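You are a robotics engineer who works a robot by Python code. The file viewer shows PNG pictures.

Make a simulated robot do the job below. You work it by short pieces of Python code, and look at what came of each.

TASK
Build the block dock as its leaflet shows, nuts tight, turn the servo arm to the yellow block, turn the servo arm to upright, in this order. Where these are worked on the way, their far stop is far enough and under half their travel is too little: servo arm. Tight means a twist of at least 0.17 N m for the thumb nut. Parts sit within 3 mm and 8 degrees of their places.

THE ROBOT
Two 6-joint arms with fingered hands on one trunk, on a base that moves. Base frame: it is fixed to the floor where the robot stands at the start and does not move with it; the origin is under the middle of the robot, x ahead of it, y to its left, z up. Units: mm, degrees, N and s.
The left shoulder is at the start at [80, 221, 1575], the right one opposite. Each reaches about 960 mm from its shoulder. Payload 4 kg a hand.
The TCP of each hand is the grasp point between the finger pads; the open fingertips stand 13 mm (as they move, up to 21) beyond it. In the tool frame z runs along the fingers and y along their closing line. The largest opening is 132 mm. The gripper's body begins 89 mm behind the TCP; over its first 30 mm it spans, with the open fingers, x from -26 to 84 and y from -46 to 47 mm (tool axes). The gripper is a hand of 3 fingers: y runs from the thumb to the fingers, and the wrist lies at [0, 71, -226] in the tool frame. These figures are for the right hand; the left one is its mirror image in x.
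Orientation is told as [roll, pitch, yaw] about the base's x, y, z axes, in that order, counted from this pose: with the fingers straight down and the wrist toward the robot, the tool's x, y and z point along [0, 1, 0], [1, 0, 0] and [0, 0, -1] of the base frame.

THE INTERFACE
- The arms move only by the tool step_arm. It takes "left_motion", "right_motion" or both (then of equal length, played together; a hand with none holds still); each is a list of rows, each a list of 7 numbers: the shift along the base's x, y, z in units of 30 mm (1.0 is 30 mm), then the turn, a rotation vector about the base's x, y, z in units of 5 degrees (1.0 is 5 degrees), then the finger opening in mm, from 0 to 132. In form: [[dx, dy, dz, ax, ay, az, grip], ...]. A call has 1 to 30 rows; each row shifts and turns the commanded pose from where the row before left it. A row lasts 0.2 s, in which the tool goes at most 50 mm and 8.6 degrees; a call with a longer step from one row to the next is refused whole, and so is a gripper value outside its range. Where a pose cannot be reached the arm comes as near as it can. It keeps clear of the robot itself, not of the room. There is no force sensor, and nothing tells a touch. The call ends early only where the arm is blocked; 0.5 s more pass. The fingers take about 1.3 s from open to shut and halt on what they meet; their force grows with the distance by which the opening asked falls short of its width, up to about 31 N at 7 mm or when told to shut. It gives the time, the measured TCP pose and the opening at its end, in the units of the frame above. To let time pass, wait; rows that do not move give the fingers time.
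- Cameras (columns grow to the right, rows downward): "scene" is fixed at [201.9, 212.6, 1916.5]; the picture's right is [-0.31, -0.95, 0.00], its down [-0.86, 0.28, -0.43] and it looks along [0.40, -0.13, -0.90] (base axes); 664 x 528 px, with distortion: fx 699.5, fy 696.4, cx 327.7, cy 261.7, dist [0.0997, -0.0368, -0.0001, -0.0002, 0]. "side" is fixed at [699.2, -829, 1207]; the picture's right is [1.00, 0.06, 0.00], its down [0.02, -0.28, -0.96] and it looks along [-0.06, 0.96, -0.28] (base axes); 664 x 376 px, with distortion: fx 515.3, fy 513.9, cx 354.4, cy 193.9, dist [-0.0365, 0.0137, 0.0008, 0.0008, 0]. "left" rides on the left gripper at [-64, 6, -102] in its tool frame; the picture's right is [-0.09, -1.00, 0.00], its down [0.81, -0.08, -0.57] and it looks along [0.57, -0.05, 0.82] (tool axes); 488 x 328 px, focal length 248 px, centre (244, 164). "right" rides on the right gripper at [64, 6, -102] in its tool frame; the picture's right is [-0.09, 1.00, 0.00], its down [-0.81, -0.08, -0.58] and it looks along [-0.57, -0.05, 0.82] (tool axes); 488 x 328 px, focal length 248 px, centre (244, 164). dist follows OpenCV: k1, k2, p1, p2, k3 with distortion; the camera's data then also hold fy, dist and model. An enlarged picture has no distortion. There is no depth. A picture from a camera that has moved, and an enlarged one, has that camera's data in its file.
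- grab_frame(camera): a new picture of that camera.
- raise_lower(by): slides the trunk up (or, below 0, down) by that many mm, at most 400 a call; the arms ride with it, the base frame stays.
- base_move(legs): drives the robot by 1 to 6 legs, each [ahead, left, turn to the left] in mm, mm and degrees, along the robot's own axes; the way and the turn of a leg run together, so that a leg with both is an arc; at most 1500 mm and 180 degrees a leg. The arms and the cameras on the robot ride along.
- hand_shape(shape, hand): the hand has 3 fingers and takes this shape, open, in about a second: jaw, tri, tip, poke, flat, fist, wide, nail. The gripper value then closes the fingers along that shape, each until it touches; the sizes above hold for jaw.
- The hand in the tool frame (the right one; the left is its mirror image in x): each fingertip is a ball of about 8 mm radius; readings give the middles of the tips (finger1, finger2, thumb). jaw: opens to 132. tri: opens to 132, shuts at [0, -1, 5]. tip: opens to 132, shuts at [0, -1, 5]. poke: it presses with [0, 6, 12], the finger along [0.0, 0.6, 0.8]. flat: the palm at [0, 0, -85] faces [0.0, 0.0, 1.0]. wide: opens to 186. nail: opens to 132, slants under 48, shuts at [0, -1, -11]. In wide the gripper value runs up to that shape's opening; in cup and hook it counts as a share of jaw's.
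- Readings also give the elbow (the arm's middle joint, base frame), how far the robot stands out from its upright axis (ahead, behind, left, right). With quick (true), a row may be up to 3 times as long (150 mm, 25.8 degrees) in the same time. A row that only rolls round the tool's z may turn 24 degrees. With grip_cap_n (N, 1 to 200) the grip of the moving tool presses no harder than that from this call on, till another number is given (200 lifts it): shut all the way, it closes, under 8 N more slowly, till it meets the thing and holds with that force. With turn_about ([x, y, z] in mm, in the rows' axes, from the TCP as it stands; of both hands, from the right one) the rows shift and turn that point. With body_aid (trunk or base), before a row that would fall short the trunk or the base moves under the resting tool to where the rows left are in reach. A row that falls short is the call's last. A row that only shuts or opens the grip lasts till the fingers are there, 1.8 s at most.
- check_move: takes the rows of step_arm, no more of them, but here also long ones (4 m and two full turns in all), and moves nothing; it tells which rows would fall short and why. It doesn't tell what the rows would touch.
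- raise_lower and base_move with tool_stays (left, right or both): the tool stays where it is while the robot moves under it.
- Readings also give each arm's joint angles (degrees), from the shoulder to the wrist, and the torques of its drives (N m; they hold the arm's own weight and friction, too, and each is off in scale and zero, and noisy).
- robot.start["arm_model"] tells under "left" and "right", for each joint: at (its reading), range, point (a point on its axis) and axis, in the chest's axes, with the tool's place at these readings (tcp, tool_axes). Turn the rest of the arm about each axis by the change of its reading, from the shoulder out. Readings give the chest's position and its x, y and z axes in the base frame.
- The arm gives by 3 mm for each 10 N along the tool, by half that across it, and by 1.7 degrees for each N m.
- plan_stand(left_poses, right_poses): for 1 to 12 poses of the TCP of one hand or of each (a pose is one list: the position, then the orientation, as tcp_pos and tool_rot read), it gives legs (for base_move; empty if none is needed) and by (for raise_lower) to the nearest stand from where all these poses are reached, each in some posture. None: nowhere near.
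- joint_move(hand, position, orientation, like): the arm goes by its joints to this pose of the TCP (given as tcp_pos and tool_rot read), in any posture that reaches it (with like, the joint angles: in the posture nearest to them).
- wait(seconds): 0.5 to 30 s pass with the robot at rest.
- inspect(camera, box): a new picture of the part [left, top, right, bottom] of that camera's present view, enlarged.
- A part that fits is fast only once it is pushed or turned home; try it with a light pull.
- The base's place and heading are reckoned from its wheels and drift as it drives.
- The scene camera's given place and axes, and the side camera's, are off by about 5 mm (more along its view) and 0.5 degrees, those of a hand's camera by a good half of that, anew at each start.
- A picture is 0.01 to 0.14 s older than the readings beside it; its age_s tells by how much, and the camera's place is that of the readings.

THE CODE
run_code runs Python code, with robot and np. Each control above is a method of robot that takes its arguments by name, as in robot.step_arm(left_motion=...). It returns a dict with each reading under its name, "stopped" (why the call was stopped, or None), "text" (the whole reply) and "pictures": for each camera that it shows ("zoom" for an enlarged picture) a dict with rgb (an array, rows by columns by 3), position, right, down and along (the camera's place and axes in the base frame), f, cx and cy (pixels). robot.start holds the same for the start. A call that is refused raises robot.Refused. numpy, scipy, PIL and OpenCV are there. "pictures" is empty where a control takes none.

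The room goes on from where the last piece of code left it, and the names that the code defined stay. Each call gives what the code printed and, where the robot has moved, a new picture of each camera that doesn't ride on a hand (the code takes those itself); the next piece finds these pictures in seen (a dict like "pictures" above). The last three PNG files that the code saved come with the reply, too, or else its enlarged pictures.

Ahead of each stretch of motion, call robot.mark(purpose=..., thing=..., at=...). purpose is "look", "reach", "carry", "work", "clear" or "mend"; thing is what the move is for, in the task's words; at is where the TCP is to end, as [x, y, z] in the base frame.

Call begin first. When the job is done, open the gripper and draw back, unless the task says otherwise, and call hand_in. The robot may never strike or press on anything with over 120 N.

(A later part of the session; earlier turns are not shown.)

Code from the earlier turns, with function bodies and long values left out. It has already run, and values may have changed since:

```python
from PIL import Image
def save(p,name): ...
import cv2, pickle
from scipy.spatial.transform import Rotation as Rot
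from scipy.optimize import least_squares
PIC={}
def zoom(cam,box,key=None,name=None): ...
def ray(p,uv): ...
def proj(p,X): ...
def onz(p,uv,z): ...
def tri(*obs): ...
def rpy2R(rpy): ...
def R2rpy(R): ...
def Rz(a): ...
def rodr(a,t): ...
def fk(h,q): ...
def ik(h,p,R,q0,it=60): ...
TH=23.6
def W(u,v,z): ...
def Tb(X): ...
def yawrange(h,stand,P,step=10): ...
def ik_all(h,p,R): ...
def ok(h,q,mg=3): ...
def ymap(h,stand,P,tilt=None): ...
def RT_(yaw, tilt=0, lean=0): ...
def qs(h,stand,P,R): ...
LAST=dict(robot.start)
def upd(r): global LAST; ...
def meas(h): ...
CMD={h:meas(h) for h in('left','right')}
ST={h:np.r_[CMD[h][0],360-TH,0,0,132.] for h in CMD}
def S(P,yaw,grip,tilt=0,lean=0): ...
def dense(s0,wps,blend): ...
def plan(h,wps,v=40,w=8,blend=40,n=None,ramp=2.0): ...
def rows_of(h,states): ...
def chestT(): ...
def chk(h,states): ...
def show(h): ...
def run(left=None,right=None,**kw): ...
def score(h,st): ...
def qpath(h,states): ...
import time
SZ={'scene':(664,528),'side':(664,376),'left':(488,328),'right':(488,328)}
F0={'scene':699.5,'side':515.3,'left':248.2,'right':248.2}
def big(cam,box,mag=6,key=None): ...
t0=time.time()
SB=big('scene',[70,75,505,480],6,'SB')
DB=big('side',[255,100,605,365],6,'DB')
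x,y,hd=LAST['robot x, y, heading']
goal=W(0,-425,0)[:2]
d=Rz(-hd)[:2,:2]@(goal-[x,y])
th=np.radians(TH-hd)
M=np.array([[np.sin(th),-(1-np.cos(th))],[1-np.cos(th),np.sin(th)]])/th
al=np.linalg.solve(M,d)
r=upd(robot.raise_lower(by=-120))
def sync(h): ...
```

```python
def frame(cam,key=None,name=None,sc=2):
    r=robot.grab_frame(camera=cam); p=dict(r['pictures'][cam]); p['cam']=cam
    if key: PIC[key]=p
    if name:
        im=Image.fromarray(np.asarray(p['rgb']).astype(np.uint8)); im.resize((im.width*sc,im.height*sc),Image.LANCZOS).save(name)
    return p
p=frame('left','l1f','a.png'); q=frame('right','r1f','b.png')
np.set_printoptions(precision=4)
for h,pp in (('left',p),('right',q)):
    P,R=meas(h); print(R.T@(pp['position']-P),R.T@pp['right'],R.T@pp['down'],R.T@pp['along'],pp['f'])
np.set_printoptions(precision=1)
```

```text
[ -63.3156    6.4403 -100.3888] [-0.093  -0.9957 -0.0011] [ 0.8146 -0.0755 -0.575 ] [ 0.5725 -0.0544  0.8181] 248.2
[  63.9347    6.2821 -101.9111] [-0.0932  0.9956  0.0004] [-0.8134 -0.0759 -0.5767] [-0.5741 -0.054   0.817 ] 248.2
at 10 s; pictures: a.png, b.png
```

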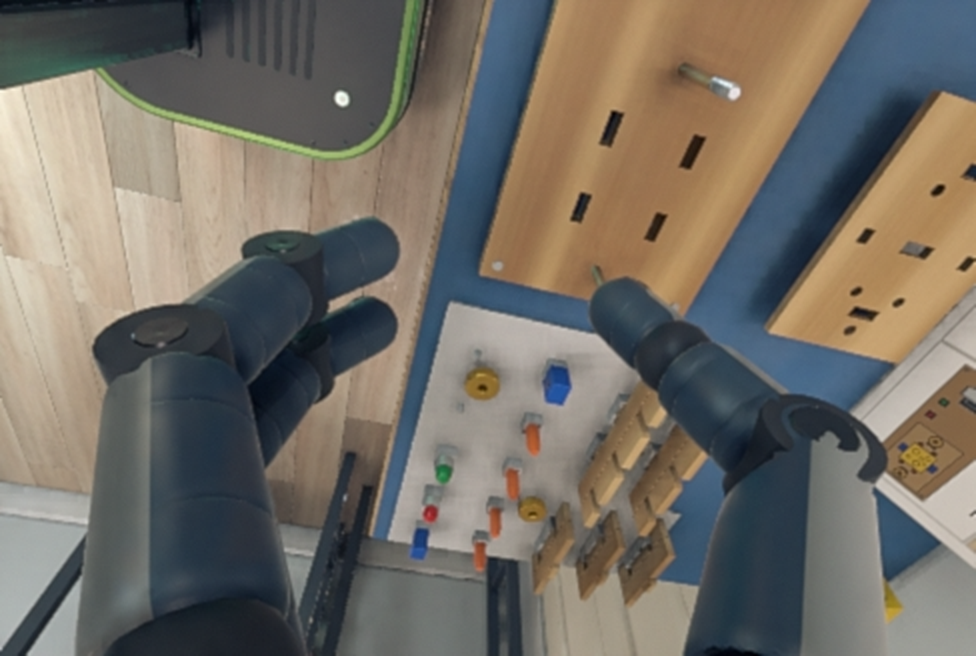

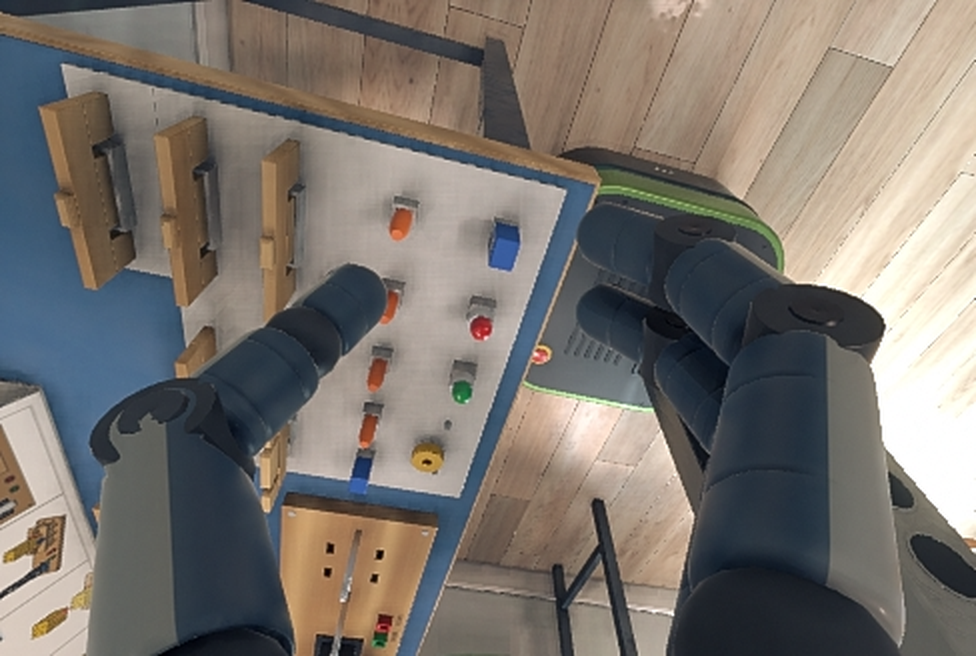

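```python
r=robot.grab_frame(camera='left'); print(r.keys()); print(r['text']); print(r['pictures']['left']['position'],PIC['l1f']['position'])
t0=time.time()
l1=big('left',[180,0,488,300],3,'l1'); r1=big('right',[0,10,300,328],3,'r1'); print(time.time()-t0)
save(l1,'a.png'); save(r1,'b.png'); print(l1['rgb'].shape,r1['rgb'].shape, l1['position'],r1['position'],PIC['r1f']['position'])
```

```text
dict_keys(['stopped', 'text', 'taken', 'pictures'])
taken
[ 463.5  156.  1065.1] [ 463.5  156.  1065.1]
14.19943618774414
(901, 925, 3) (955, 901, 3) [ 463.5  156.  1065.1] [ 743.5 -284.8 1054.8] [ 743.5 -284.8 1054.8]
at 10 s; pictures: a.png, b.png
```

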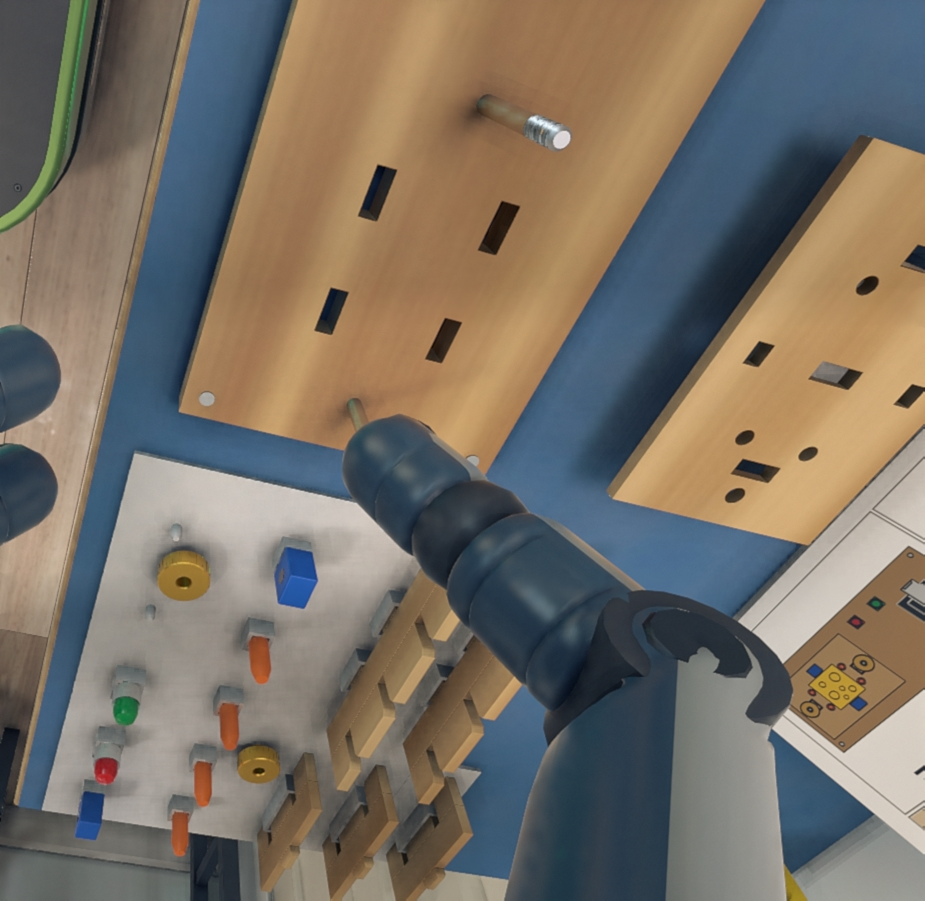

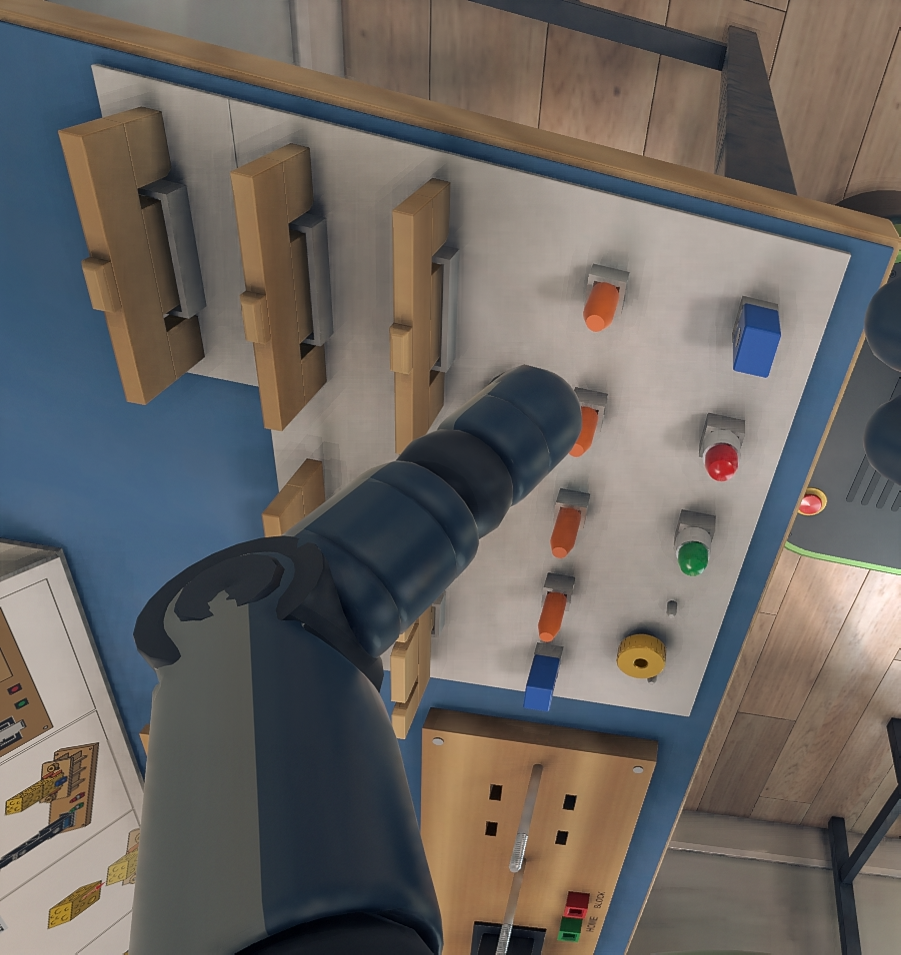

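```python
def crop(p,box,sc=1,key=None,name=None):
    x0,y0,x1,y1=[int(round(b)) for b in box]; M=np.array([[sc,0,-sc*x0+0.5*(sc-1)],[0,sc,-sc*y0+0.5*(sc-1)]],float)
    q=dict(p); q['rgb']=cv2.warpAffine(np.asarray(p['rgb']).astype(np.uint8),M,(int((x1-x0)*sc),int((y1-y0)*sc)),flags=cv2.INTER_CUBIC)
    q['f']=p['f']*sc; q['cx']=(p['cx']-x0)*sc; q['cy']=(p['cy']-y0)*sc
    if key: PIC[key]=q
    if name: save(q,name)
    return q
crop(SB,[1330,460,2230,1260],1.2,'Sr','a.png')
crop(DB,[640,840,1500,1480],1.25,'Dr','b.png')
crop(SB,[1640,820,2560,1640],1.2,'Sp','c.png')
```

```text
at 10 s; pictures: a.png, b.png, c.png
```

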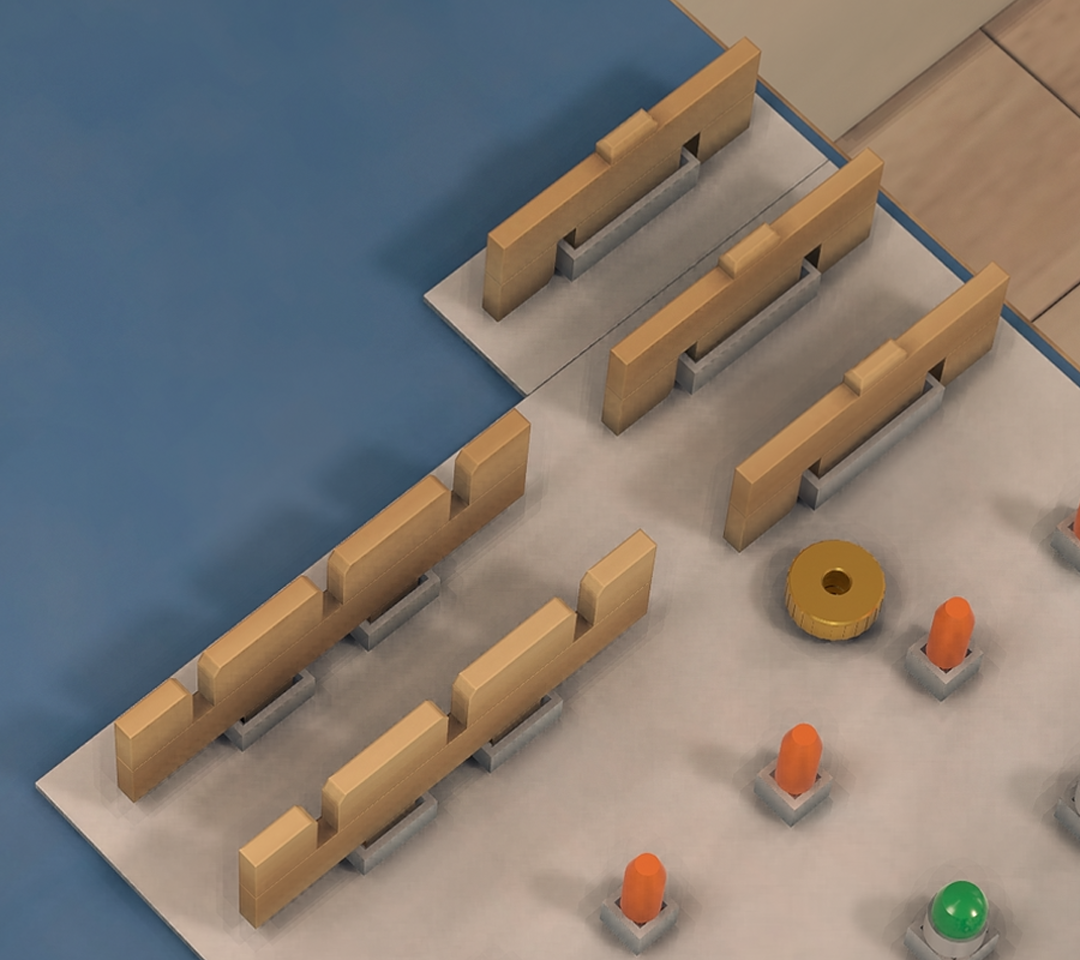

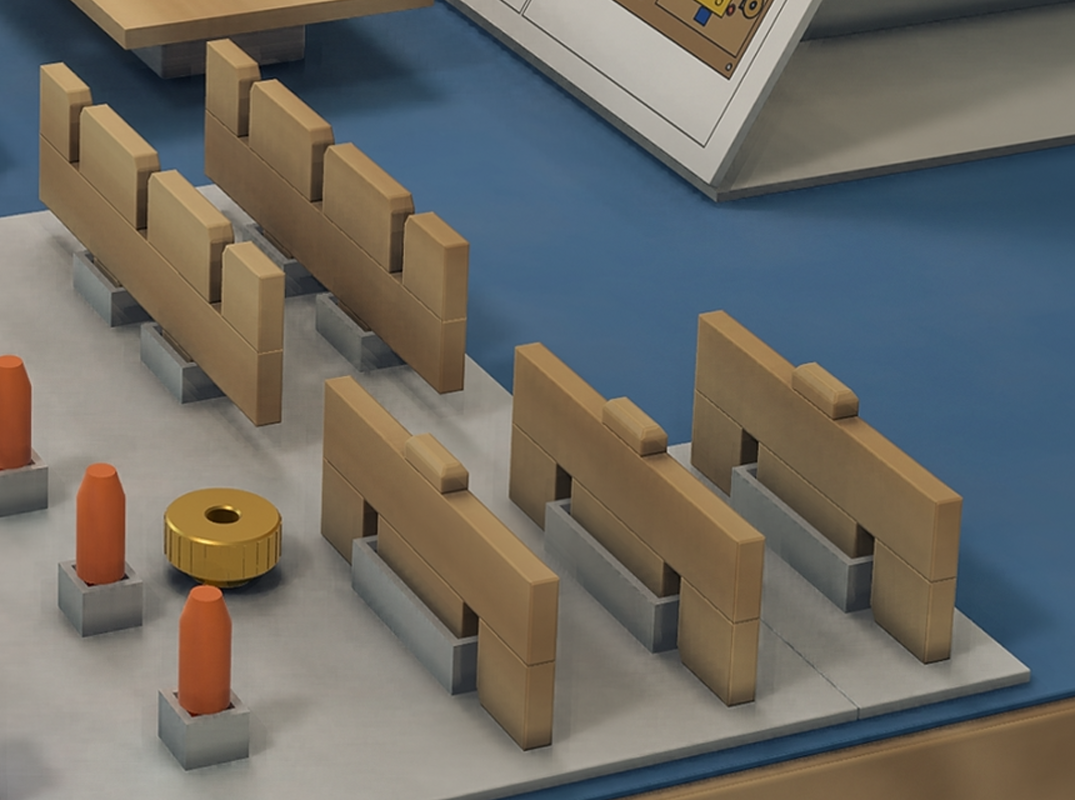

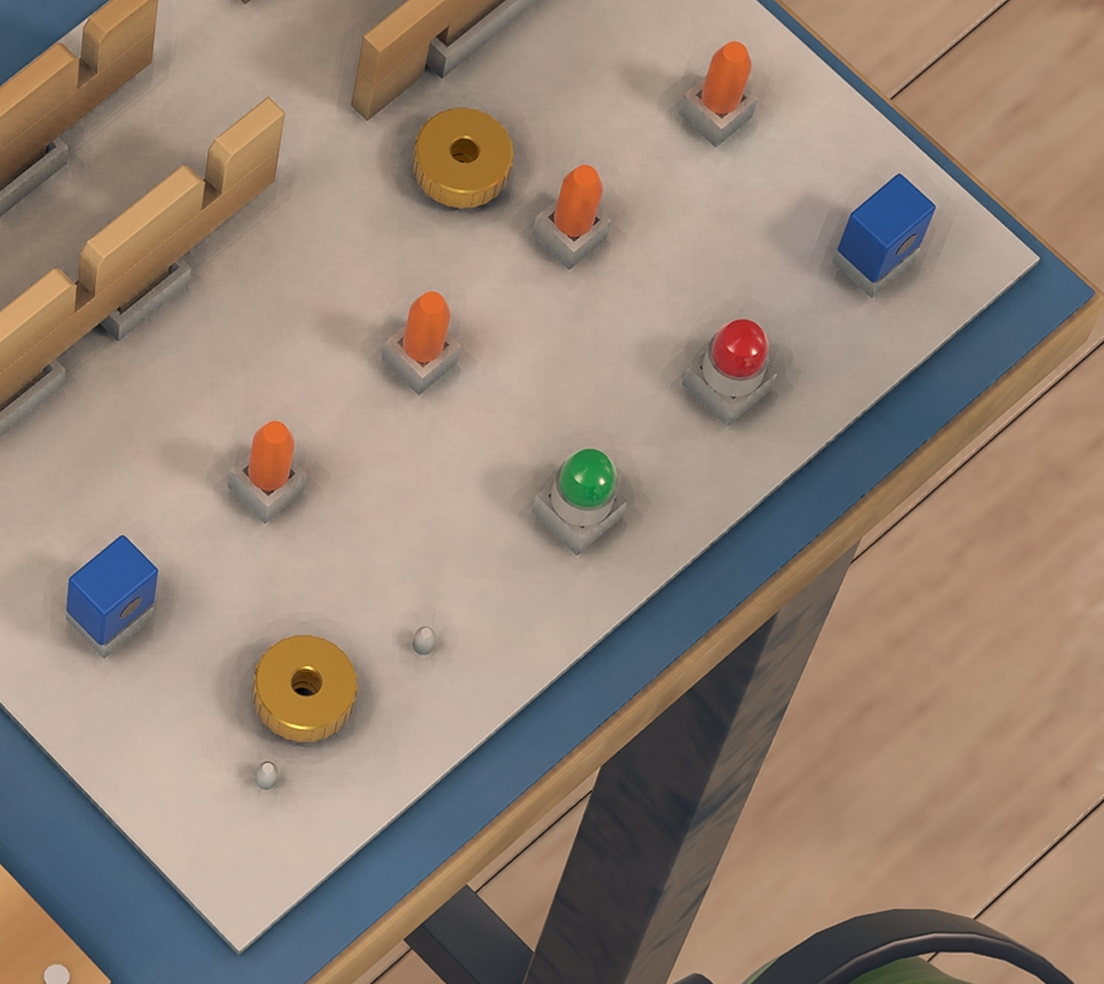

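```python
crop(DB,[200,950,920,1611],1.5,'Dp','a.png')
crop(r1,[30,40,500,480],2.2,'r1x','b.png')
crop(r1,[500,220,880,740],2,'r1p','c.png')
```

```text
at 10 s; pictures: a.png, b.png, c.png
```

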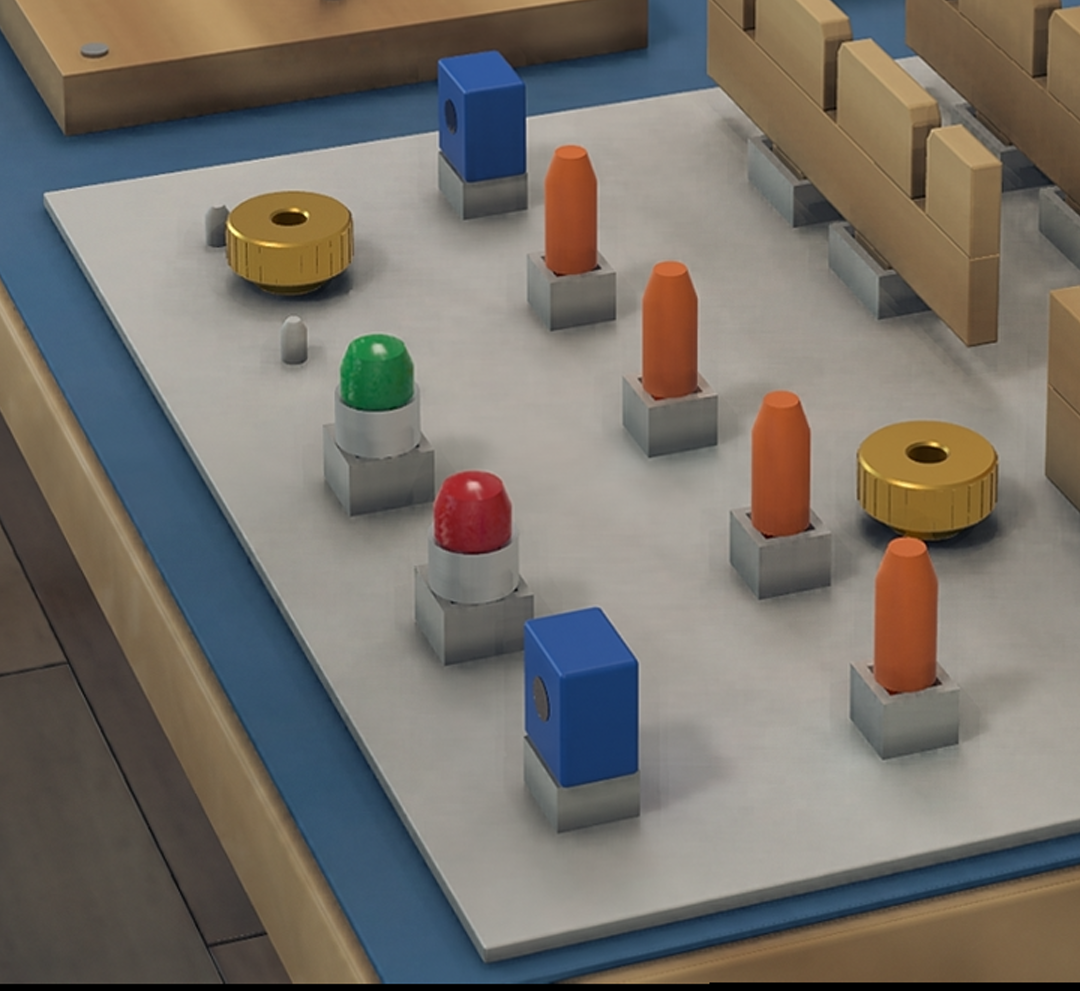

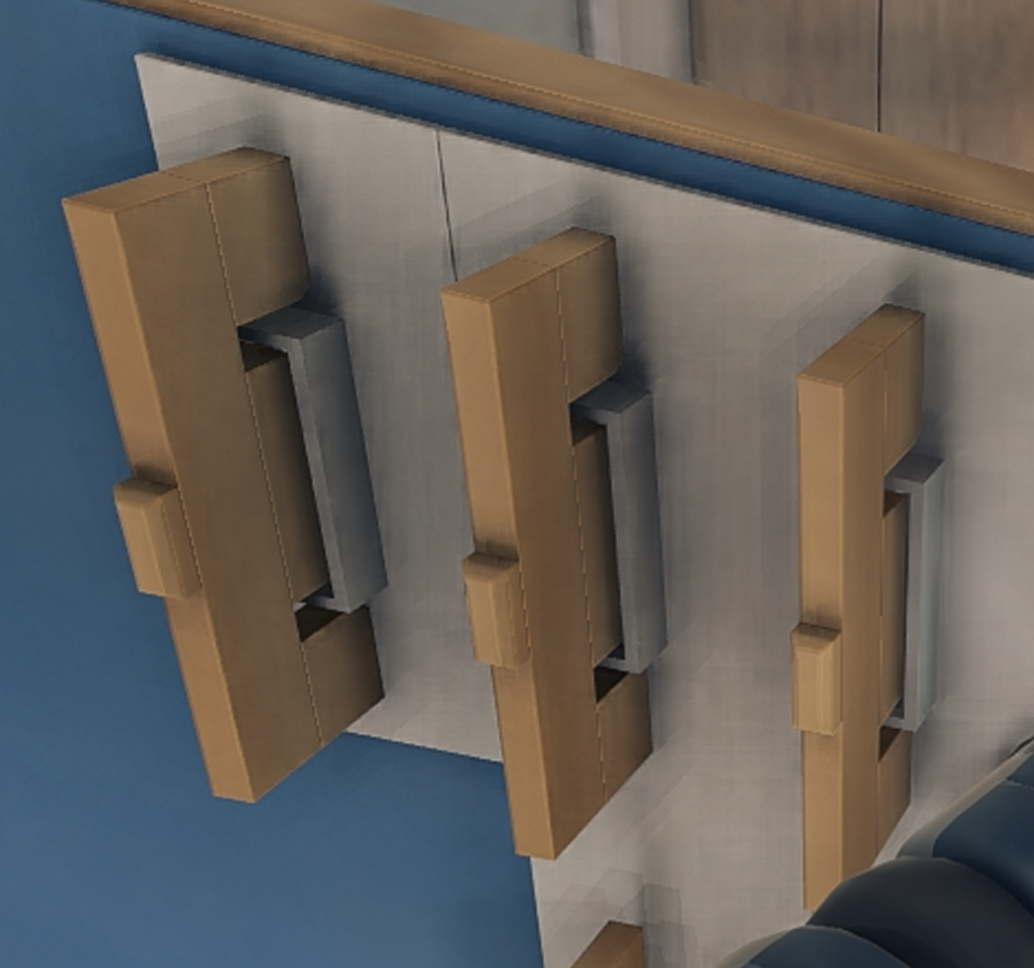

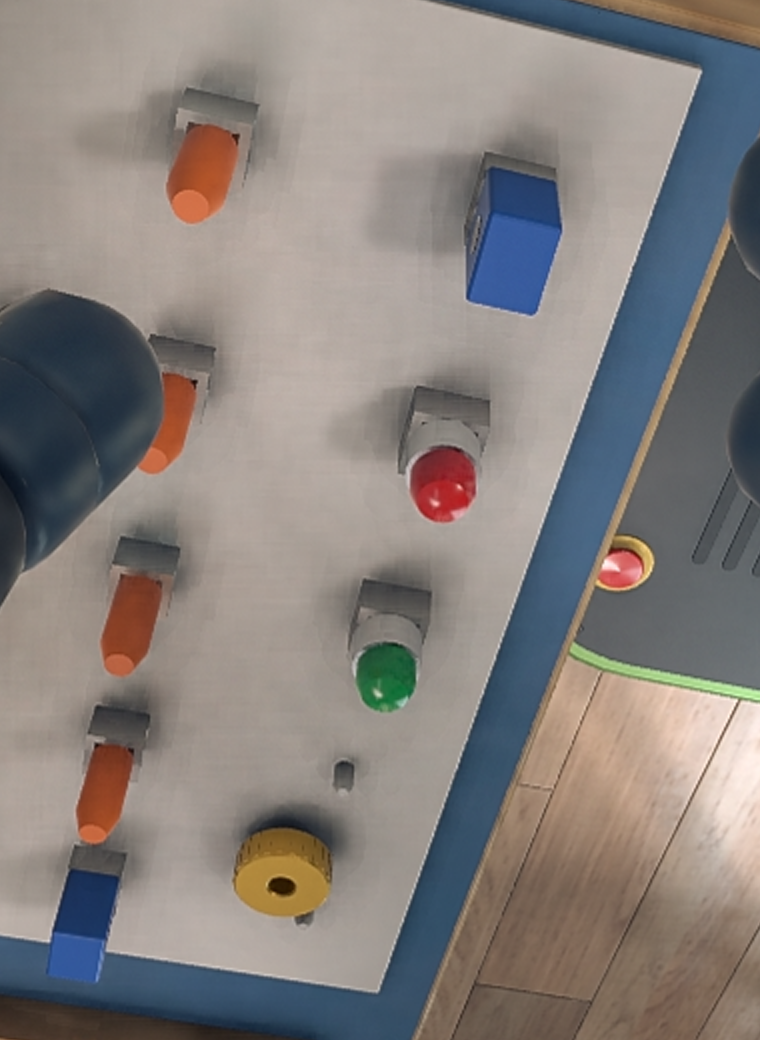

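```python
OBS={
'Sb':{'scFR':(324,64),'scNR':(586,342),'stR':(420.5,155),'stL':(112.5,409),'bFR':(329,26),'bNR':(630,348),
 'sFR_RF':(297,220),'sFR_RN':(312,237),'sFR_LN':(268,274),'sFR_LF':(252,257),'sFL_RF':(184,313),'sFL_RN':(199,330),'sFL_LN':(153,368),'sFL_LF':(138,351),
 'sNR_RF':(399,331),'sNR_RN':(415,349),'sNR_LN':(370,387),'sNR_LF':(354,369),'sNL_RF':(286,427),'sNL_RN':(301,444),'sNL_LN':(254,483),'sNL_LF':(239,465)},
'Ss':{'scFL':(126,261),'scNL':(300,480)},
'Db':{'scFR':(565,269),'scNR':(229,317),'scFL':(325,14),'scNL':(52,45),'stR':(385.5,113),'stL':(295,12.5),'bFR':(600,277),'bNR':(210,335)},
'Sd':{'dsR':(475,149),'dpFR':(381,165),'dpNR':(441,231),'dpFL':(217,292),'dpNL':(277,359),'dsL':(180,376.5),'dFR':(413,16),'dNR':(613,228),'dFL':(46,296)},
'Dd':{'dsR':(365,226),'dpFR':(372,198),'dpNR':(299,208),'dpFL':(303,143.5),'dpNL':(232,153),'dsL':(242,128),'dFR':(504,221),'dNR':(256,258),'dFL':(339,102),'dNL':(114,131)},
'S3':{'kR1':(175,243),'kR2':(295,124),'kR3':(443,217),'kR4':(324,337),'kR4b':(328,454),'kR3b':(444,336)},
'D4':{'kR1':(314,92),'kR2':(444,144),'kR3':(345,176),'kR4':(216,122),'kR4b':(201,260),'kR3b':(330,318)},
'S4':{'kL1':(150,236),'kL2':(319,100),'kL3':(438,250),'kL4':(266,387),'kL3b':(487,295)},
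'D2':{'kL1':(334,51),'kL2':(357,66),'kL3':(297,72),'kL4':(276,57),'kL3b':(298,133)},
'l1':{'sNL_LN':(378,165),'sNL_LF':(397,168),'sNL_RF':(378,221),'sNL_RN':(358,217),'sFL_LN':(499,201),'sFL_LF':(520,205),'sFL_RF':(497,254),'sFL_RN':(478,250),
 'sNR_LN':(331,288),'sNR_LF':(349,291),'sNR_RF':(333,334),'sNR_RN':(315,331),'sFR_LN':(444,318),'sFR_LF':(462,321),'sFR_RF':(443,363),'sFR_RN':(425,360),
 'scNR':(207,399),'stL':(561,139),'bNR':(179,411),'matNL':(134,452),'nut1':(184,581),'dNL':(873,139),'dNR':(617,497),'dpNL':(867,285),'dpNR':(745,437),'dpFR':(808,454),'dsR':(735,495),'matNR':(42,808),'nut2':(258,769)},
'r1':{'scFR':(438,741),'scNR':(638,769)},
'Sr':{'A_LFt':(239,850),'A_LNt':(255,868),'A_LNb':(256,928),'A_RFt':(641,529),'A_RNt':(657,545),'A_RNb':(648,610),'B_LFt':(115,724),'B_LNt':(131,742),'B_LNb':(134,801),'B_RFt':(515,408),'B_RNt':(530,423),'B_RNb':(524,491),
 'x1_LFt':(736,468),'x1_LNt':(751,484),'x1_LNb':(739,552),'x1_RFt':(993,262),'x1_RNt':(1009,278),'x1_RNb':(993,347),'x2_LFt':(610,350),'x2_LNt':(625,366),'x2_LNb':(617,435),'x2_RFt':(868,148),'x2_RNt':(884,163),
 'x3_LFt':(487,234),'x3_LNt':(502,250),'x3_RFt':(745,37),'x3_RNt':(760,52)},
'Dr':{'A_LNt':(40,65),'A_LFt':(63,62),'A_LNb':(39,199),'A_RNt':(258,279),'A_RFt':(284,276),'A_RNb':(256,427),'B_LNt':(207,42),'B_LFt':(229,39),'B_LNb':(204,173),'B_RNt':(444,247),'B_RFt':(469,244),'B_RNb':(440,394),
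 'x1_LNt':(325,380),'x1_LFt':(350,376),'x1_LNb':(321,534),'x1_RNt':(530,584),'x1_RFt':(558,580),'x1_RNb':(524,751),'x2_LNt':(515,347),'x2_LFt':(540,343),'x2_LNb':(509,497),'x2_RNt':(737,543),'x2_RFt':(764,538),'x2_RNb':(728,707),
 'x3_LNt':(699,314),'x3_LFt':(723,310),'x3_RNt':(936,502),'x3_RFt':(962,497),'x3_RNb':(924,664),'mat2FR':(1030,674)},
'r1x':{'x3_RFt':(62,201),'x3_RNt':(117,210),'x3_LFt':(213,796),'x3_LNt':(254,803),'x3_RNb':(290,158),'x2_RFt':(441,292),'x2_RNt':(488,301),'x2_LFt':(517,855),'x2_LNt':(555,860),'x2_RNb':(615,238),'x1_RFt':(798,376),'x1_RNt':(841,384),'x1_RNb':(923,313),'mat2FR':(136,55)},
'Sp':{'post1':(275,432),'post2':(432,302),'post3':(587,175),'post4':(735,52),'nut1':(306,681),'nut2':(464,149),'matNR':(1039,258),'matNL':(239,950),'sA_RF':(123,534),'sA_RN':(158,571),'sA_LN':(103,618),'sA_LF':(68,580),'sB_RF':(901,173),'sB_RN':(936,207),'sB_LN':(884,253),'sB_LF':(850,218)},
'Dp':{'post1':(571,152),'post2':(670,269),'post3':(782,399),'post4':(908,546),'nut1':(290,217),'nut2':(928,453),'matNL':(45,193),'matNR':(486,950),'sA_LN':(438,58),'sA_LF':(499,50),'sA_RF':(525,84),'sA_RN':(463,93),'sB_LN':(524,621),'sB_LF':(599,606),'sB_RF':(638,659),'sB_RN':(562,675)},
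'r1p':{'post4':(190,206),'post2':(119,664),'post1':(92,833),'nut1':(282,885),'matNR':(701,71),'matNL':(379,992),'sB_RF':(490,213),'sB_RN':(562,222),'sB_LN':(540,316),'sB_LF':(467,303)}}
def Rcam(p):
    M=np.stack([p['right'],p['down'],p['along']],1).astype(float); u_,_,vt=np.linalg.svd(M); return u_@vt
def corr(p,c):
    q=dict(p); R=Rot.from_rotvec(np.radians(c[3:])).as_matrix()@Rcam(p); q['position']=np.array(p['position'])+c[:3]; q['right'],q['down'],q['along']=R.T; return q
names=sorted({n for o in OBS.values() for n in o}); cams=['scene','side','left','right']
X0=np.array([tri(*[(PIC[k],o[n]) for k,o in OBS.items() if n in o])[0] for n in names]); IX={n:i for i,n in enumerate(names)}
LEV=[[n for n in names if n[0]=='s' and n[1] in 'FN']+['bFR','bNR'],[n for n in names if n.startswith('sc')],['matNL','matNR','mat2FR'],['kR1','kR2','kR3','kR4','kL1','kL2','kL3','kL4'],['kR4b','kR3b','kL3b'],['post1','post2','post3','post4'],[n for n in names if n[0]=='d']]
def res(x,det=False):
    C=x[:24].reshape(4,6); X=x[24:].reshape(-1,3); r=[]
    for k,o in OBS.items():
        q=corr(PIC[k],C[cams.index(PIC[k]['cam'])]); e=proj(q,X[[IX[n] for n in o]])-np.array(list(o.values()))
        if det: print(k,np.sqrt((e**2).mean()).round(2),[(n,e[i].round(1)) for i,n in enumerate(o) if np.abs(e[i]).max()>2])
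        r.append(e.ravel())
    for L in LEV: z=X[[IX[n] for n in L],2]; r.append((z-z.mean())/0.25)
    r+=[C[0]/[10,10,6,.5,.5,.8],C[1]/[10,10,6,.5,.5,.8],C[2]/[2,2,2,.3,.3,.3],C[3]/[2,2,2,.3,.3,.3]]
    return np.concatenate(r)
sol=least_squares(res,np.r_[np.zeros(24),X0.ravel()],loss='soft_l1',f_scale=1.5); res(sol.x,True)
C=sol.x[:24].reshape(4,6); XB=sol.x[24:].reshape(-1,3); print(np.array2string(C,precision=2))
g=lambda n:XB[IX[n]]
d=(g('scFR')-g('scFL'))+(g('scNR')-g('scNL')); ang=np.degrees(np.arctan2(d[1],d[0]))+90; Oc=np.mean([g(n) for n in LEV[0][:-2]],0); print('angle',ang,'origin',Oc)
XT={n:Rz(ang-90).T@(g(n)-Oc) for n in names}
print('; '.join('%s %s'%(n,XT[n]) for n in names))
```

```text
Sb 0.49 []
Ss 0.24 []
Db 0.51 []
Sd 0.4 []
Dd 0.38 []
S3 0.49 []
D4 0.65 []
S4 0.18 []
D2 0.92 [('kL3', array([-2.3,  0.5]))]
l1 0.81 [('dNR', array([-4.2,  0.7]))]
r1 0.46 []
Sr 0.66 []
Dr 0.73 [('x3_RNt', array([-0. ,  2.9]))]
r1x 0.56 []
Sp 0.74 []
Dp 0.74 [('sB_LF', array([-2.5, -0.1]))]
r1p 1.92 [('matNR', array([-0.5, -2.3])), ('sB_RN', array([0. , 5.4])), ('sB_LN', array([-6. ,  0.8]))]
[[ 8.94 -8.17 -4.7   0.06 -0.41  0.14]
 [ 5.    0.21 -3.46  0.16 -0.   -0.35]
 [-0.68  1.42 -0.25 -0.02 -0.06  0.04]
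 [ 0.16 -1.07  1.14  0.05  0.07 -0.03]]
angle 23.461430280597483 origin [575.5 136.7 810.4]
A_LFt [116.   67.3  34. ]; A_LNb [116.2  61.4  -1.5]; A_LNt [115.8  61.3  33.9]; A_RFt [245.   67.   33.5]; A_RNb [245.3  61.3  -1.3]; A_RNt [244.7  61.1  33.7]; B_LFt [116.  111.7  33.7]; B_LNb [116.2 106.1  -1.3]; B_LNt [115.8 105.7  33.7]; B_RFt [244.9 111.7  33.8]; B_RNb [245.1 106.1  -1.3]; B_RNt [244.6 105.9  34. ]; bFR [74.4 64.   0.1]; bNR [ 73.9 -64.3  -0.1]; dFL [-75.2 198.7  16.2]; dFR [ 59.1 199.2  16.3]; dNL [-74.8 108.   16.1]; dNR [ 59.1 108.2  16. ]; dpFL [-37.9 167.4  16.1]; dpFR [ 22.  167.5  16.1]; dpNL [-37.8 139.7  16.1]; dpNR [ 21.9 139.9  16.1]; dsL [-61.6 153.6  16.1]; dsR [ 45.6 153.7  16.1]; kL1 [-319.3  146.6   34.9]; kL2 [-271.3  147.9   34.9]; kL3 [-270.5   99.2   34.9]; kL3b [-270.7  100.6  -13.6]; kL4 [-318.4   98.9   34.9]; kR1 [287.4 382.8  34.8]; kR2 [334.4 391.4  34.8]; kR3 [343. 344.  35.]; kR3b [343.1 344.8 -13.6]; kR4 [296.2 335.5  35. ]; kR4b [296.  336.  -13.8]; mat2FR [375.3 169.4 -11.4]; matNL [104.3 -76.1 -11.1]; matNR [375.2 -76.3 -11.3]; nut1 [157.8 -40.9   1.9]; nut2 [284.3  35.5   2.1]; post1 [189.3   4.9  22. ]; post2 [240.9   4.8  22. ]; post3 [292.6   4.7  22.2]; post4 [343.8   4.8  22.1]; sA_LF [129.   11.2  16.6]; sA_LN [128.6  -1.4  16.7]; sA_RF [146.4  10.8  16.7]; sA_RN [146.1  -1.7  16.7]; sB_LF [334.7 -43.8  16.5]; sB_LN [334.6 -56.   16.1]; sB_RF [352.3 -43.6  17. ]; sB_RN [352.5 -55.9  16.8]; sFL_LF [-29.1  25.   -0. ]; sFL_LN [-28.8  18.3  -0. ]; sFL_RF [-12.6  25.3   0. ]; sFL_RN [-12.4  18.6  -0. ]; sFR_LF [12.4 25.1 -0. ]; sFR_LN [12.7 18.3 -0. ]; sFR_RF [29.1 25.3  0. ]; sFR_RN [29.2 18.5  0. ]; sNL_LF [-29.3 -18.5  -0. ]; sNL_LN [-29.1 -25.   -0. ]; sNL_RF [-12.5 -18.5   0. ]; sNL_RN [-12.4 -25.1   0. ]; sNR_LF [ 12.4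 -18.5  -0. ]; sNR_LN [ 12.5 -25.2   0. ]; sNR_RF [ 28.9 -18.3  -0. ]; sNR_RN [ 29.  -25.2   0. ]; scFL [-214.4   55.7    0.8]; scFR [65.4 55.6  0.8]; scNL [-214.3  -55.6    0.8]; scNR [ 65.5 -55.5   0.9]; stL [-53.5  -0.2  57.4]; stR [53.6 -0.2 57.2]; x1_LFt [277.6  67.   25.1]; x1_LNb [277.6  61.5 -10.7]; x1_LNt [277.3  61.4  25. ]; x1_RFt [366.3  67.1  24.6]; x1_RNb [366.8  61.3 -10.3]; x1_RNt [366.4  61.4  24.7]; x2_LFt [277.3 111.7  25. ]; x2_LNb [277.6 106.1 -10.3]; x2_LNt [277.3 106.1  24.8]; x2_RFt [366.4 111.7  24.9]; x2_RNb [366.4 106.1 -10.8]; x2_RNt [366.5 105.9  24.9]; x3_LFt [277.3 156.6  25.1]; x3_LNt [277.2 150.8  24.9]; x3_RFt [366.5 156.4  25.1]; x3_RNb [366.6 150.5 -10.5]; x3_RNt [366.7 150.4  24.7]
at 10 s; pictures: none, as the robot has not moved
```

```python
K=1.0095
MP={n:XT[n]*K for n in names}
def pnp(obs,p0):
    # obs: list of (pic,uv,Xtable); p0=(pos,R) start; returns camera pose in table frame
    def f(x):
        R=Rot.from_rotvec(x[3:]/500).as_matrix()@p0[1]; o=[]
        for p,uv,X in obs:
            d=R.T@(X-p0[0]-x[:3]); o+=[p['cx']+p['f']*d[0]/d[2]-uv[0],p['cy']+p['f']*d[1]/d[2]-uv[1]]
        return o
    s=least_squares(f,np.zeros(6),loss='soft_l1'); return (p0[0]+s.x[:3],Rot.from_rotvec(s.x[3:]/500).as_matrix()@p0[1]),np.sqrt(np.mean(s.fun**2))
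TH=23.46; RT=Rz(TH); RTB=Rz(TH-90); O=np.array([575.5,136.7,808.0])
def W(u,v,z): return O+RTB@np.array([u,v,z],float)
def Tb(X): return RTB.T@(np.array(X)-O)
CAM={}
for c,k0 in zip(cams,['SB','DB','l1','r1']):
    ob=[(PIC[k],uv,MP[n]) for k,o in OBS.items() if PIC[k]['cam']==c for n,uv in o.items()]
    CAM[k0],e=pnp(ob,(Tb(PIC[k0]['position']),RTB.T@Rcam(PIC[k0])))
    print(c,e,CAM[k0][0],'minus given',CAM[k0][0]-Tb(PIC[k0]['position']),Rot.from_matrix(CAM[k0][1]@(RTB.T@Rcam(PIC[k0])).T).as_rotvec(degrees=True).round(2))
CAM['scene']=CAM['SB'];CAM['side']=CAM['DB']
def inT(p,pose=None):
    q=dict(p); pose=pose or CAM[p['cam']]; q['position']=pose[0]; q['right'],q['down'],q['along']=pose[1].T; return q
def drawballs(p,h,name):
    P,R=meas(h); im=np.asarray(p['rgb']).astype(np.uint8).copy()
    for t in LAST[h+'_fingertips']:
        c=P+R@np.array(t); d=c-p['position']; D=np.linalg.norm(d); d/=D; a=np.cross(d,[0,0,1]); a/=np.linalg.norm(a); b=np.cross(d,a)
        th=np.linspace(0,2*np.pi,60); uv=proj(p,c+8*(np.outer(np.cos(th),a)+np.outer(np.sin(th),b)))
        for x,y in uv: cv2.circle(im,(int((x-.5)*16),int((y-.5)*16)),12,(255,255,0),-1,cv2.LINE_AA,4)
    Image.fromarray(im).save(name)
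drawballs(big('left',[120,90,350,215],4,'l1t'),'left','a.png'); drawballs(big('right',[135,85,365,200],4,'r1t'),'right','b.png')
r=upd(robot.wait(seconds=0.5)) if False else None
```

```text
scene 0.5785731820881932 [-209.3 -310.6 1111.8] minus given [9.1 1.9 3.3] [ 0.4 -0.1  0.1]
side 0.6867326489485066 [ 945.8 -268.9  396.8] minus given [10.6  2.1 -2.2] [ 0.1  0.1 -0.3]
left 0.8132618754815447 [-64.6 -96.1 256.8] minus given [-2.3 -1.  -0.3] [ 0.1 -0.1  0. ]
right 1.2735947383191804 [458.9 -14.1 247.9] minus given [ 5.4 -0.5  1.1] [-0.   0.1 -0. ]
at 10 s; pictures: a.png, b.png
```

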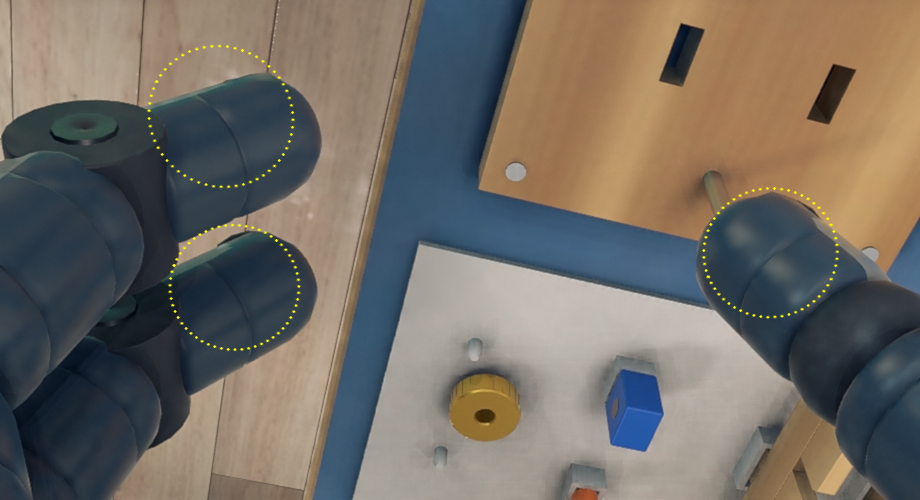

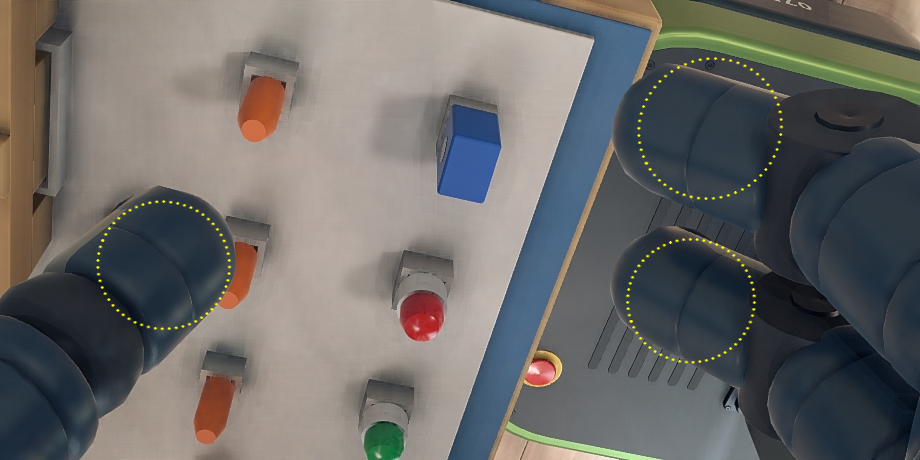

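```python
T_=lambda k:inT(PIC[k])
def oz(k,uvs,z): return np.array([onz(T_(k),uv,z)[:2] for uv in uvs])
def ov(k,uvs,v):
    out=[]
    for uv in uvs: o,d=ray(T_(k),uv); out.append(o+d*(v-o[1])/d[1])
    return np.array(out)
dc=np.mean([MP[n] for n in('dsL','dsR','dpFL','dpFR','dpNL','dpNR')],0); print('deck centre',dc)
for n,uv in {'R':[(435,147),(471,186),(452,202),(415,162)],'C':[(322,234),(358,274),(338,290),(302,250)],'L':[(206,323),(242,363),(222,379),(186,338)],'sF':[(264,169),(280,186),(260,203),(243,186)],'sN':[(401,321),(417,338),(396,355),(380,338)],'hole':[(462,149),(488,149),(369.5,165),(393,165)]}.items(): print(n,(oz('Sd',uv,dc[2])-dc[:2]).ravel())
for n,(a,b) in {'redRN':((543,244),(134,123)),'redLN':((515,267),(129,111)),'redRF':((519,217),(179,119)),'grRN':((467,308),(113,91)),'grLN':((441,330),(108,80)),'grRF':((444,281),(155,87))}.items(): print(n,*tri((T_('Ss'),a),(T_('Db'),b)))
print('red outer',oz('Ss',[(519,217),(543,244),(515,267),(490,240)],10).ravel(),'inner',oz('Ss',[(518,227),(533,244),(516,258),(501,241)],10).ravel())
print('green outer',oz('Ss',[(444,281),(467,308),(439,331),(415,304)],10).ravel())
for n,(a,b) in {'prongF_top_RF':((117,29),(352,29)),'prongN_top_RF':((246,185),(271,32)),'barRF':((158,76),(355,97)),'barRN':((278,232),(272,102)),'plateRN':((386,306),(300,333)),'plateRF':((307,209),(354,327))}.items(): print(n,*tri((T_('Ss'),a),(T_('Ds'),b)))
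print('ribA near face',ov('Sr',[(301,823),(319,822),(319,845),(338,830),(338,805),(433,717),(448,716),(448,742),(468,726),(468,698),(559,614),(576,613),(575,640),(595,623),(596,597)],61.9)-[182.2,0,0])
print('x1 near face',ov('Sr',[(820,459),(803,473),(944,358),(927,372),(860,395),(907,357),(860,386),(905,348)],62)-[325,0,0])
crop(DB,[80,20,400,780],1.4,'Dsv','a.png'); crop(SB,[540,1630,1040,2230],1.6,'Ssv','b.png')
```

```text
deck centre [ -8.  155.1  16.2]
R [45.7  8.3 45.7 -8.5 38.3 -8.8 38.3  8.4]
C [ 3.7  8.2  3.7 -8.6 -3.8 -8.7 -3.8  8.1]
L [-38.5   8.3 -38.4  -8.4 -45.7  -8.5 -45.7   8.4]
sF [ 3.9 35.8  4.  28.4 -3.7 28.  -4.  35.5]
sN [  3.7 -28.3   3.9 -35.4  -3.9 -35.6  -4.1 -28.4]
hole [51.2  2.5 56.9 -2.5 27.8 16.4 32.9 11.9]
redRN [-89.8 -50.6  11.2] [0.5, 0.5]
redLN [-103.7  -49.7   10.7] [0.1, 0.1]
redRF [-89.9 -35.   10.4] [0.3, 0.3]
grRN [-127.9  -50.    10.4] [0.4, 0.4]
grLN [-140.8  -49.5   10.3] [0.0, 0.0]
grRF [-127.9  -35.     9.9] [0.4, 0.4]
red outer [ -89.9  -35.2  -89.6  -49.8 -103.6  -49.5 -104.2  -34.7] inner [ -92.7  -38.   -92.6  -47.2 -101.1  -47.  -101.2  -37.9]
green outer [-127.9  -35.4 -127.8  -49.5 -141.6  -49.3 -142.   -34.9]
prongF_top_RF [-173.3   34.1  255.8] [0.2, 0.2]
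prongN_top_RF [-173.2  -33.8  256.4] [0.3, 0.3]
barRF [-170.3   34.4  199.1] [0.1, 0.1]
barRN [-172.5  -35.1  199.1] [0.8, 0.8]
plateRN [-150.5  -25.3    2.2] [0.7, 0.7]
plateRF [-150.3   24.1    2.2] [1.0, 1.0]
ribA near face [[-50.8  61.9  38.7]
 [-45.1  61.9  31.1]
 [-44.9  61.9  17.9]
 [-38.8  61.9  17.7]
 [-39.   61.9  32.1]
 [ -8.8  61.9  38.7]
 [ -3.7  61.9  32.4]
 [ -3.   61.9  17.3]
 [  3.5  61.9  17.3]
 [  2.7  61.9  33.5]
 [ 32.   61.9  39.7]
 [ 38.2  61.9  32.4]
 [ 39.   61.9  17.1]
 [ 45.7  61.9  17.6]
 [ 44.8  61.9  32.4]]
x1 near face [[-18.8  62.    6.8]
 [-24.8  62.    6.7]
 [ 24.9  62.    7.4]
 [ 18.8  62.    7.2]
 [ -7.7  62.   26. ]
 [  8.7  62.   26.1]
 [ -8.4  62.   31.3]
 [  7.   62.   32.4]]
at 10 s; pictures: a.png, b.png
```

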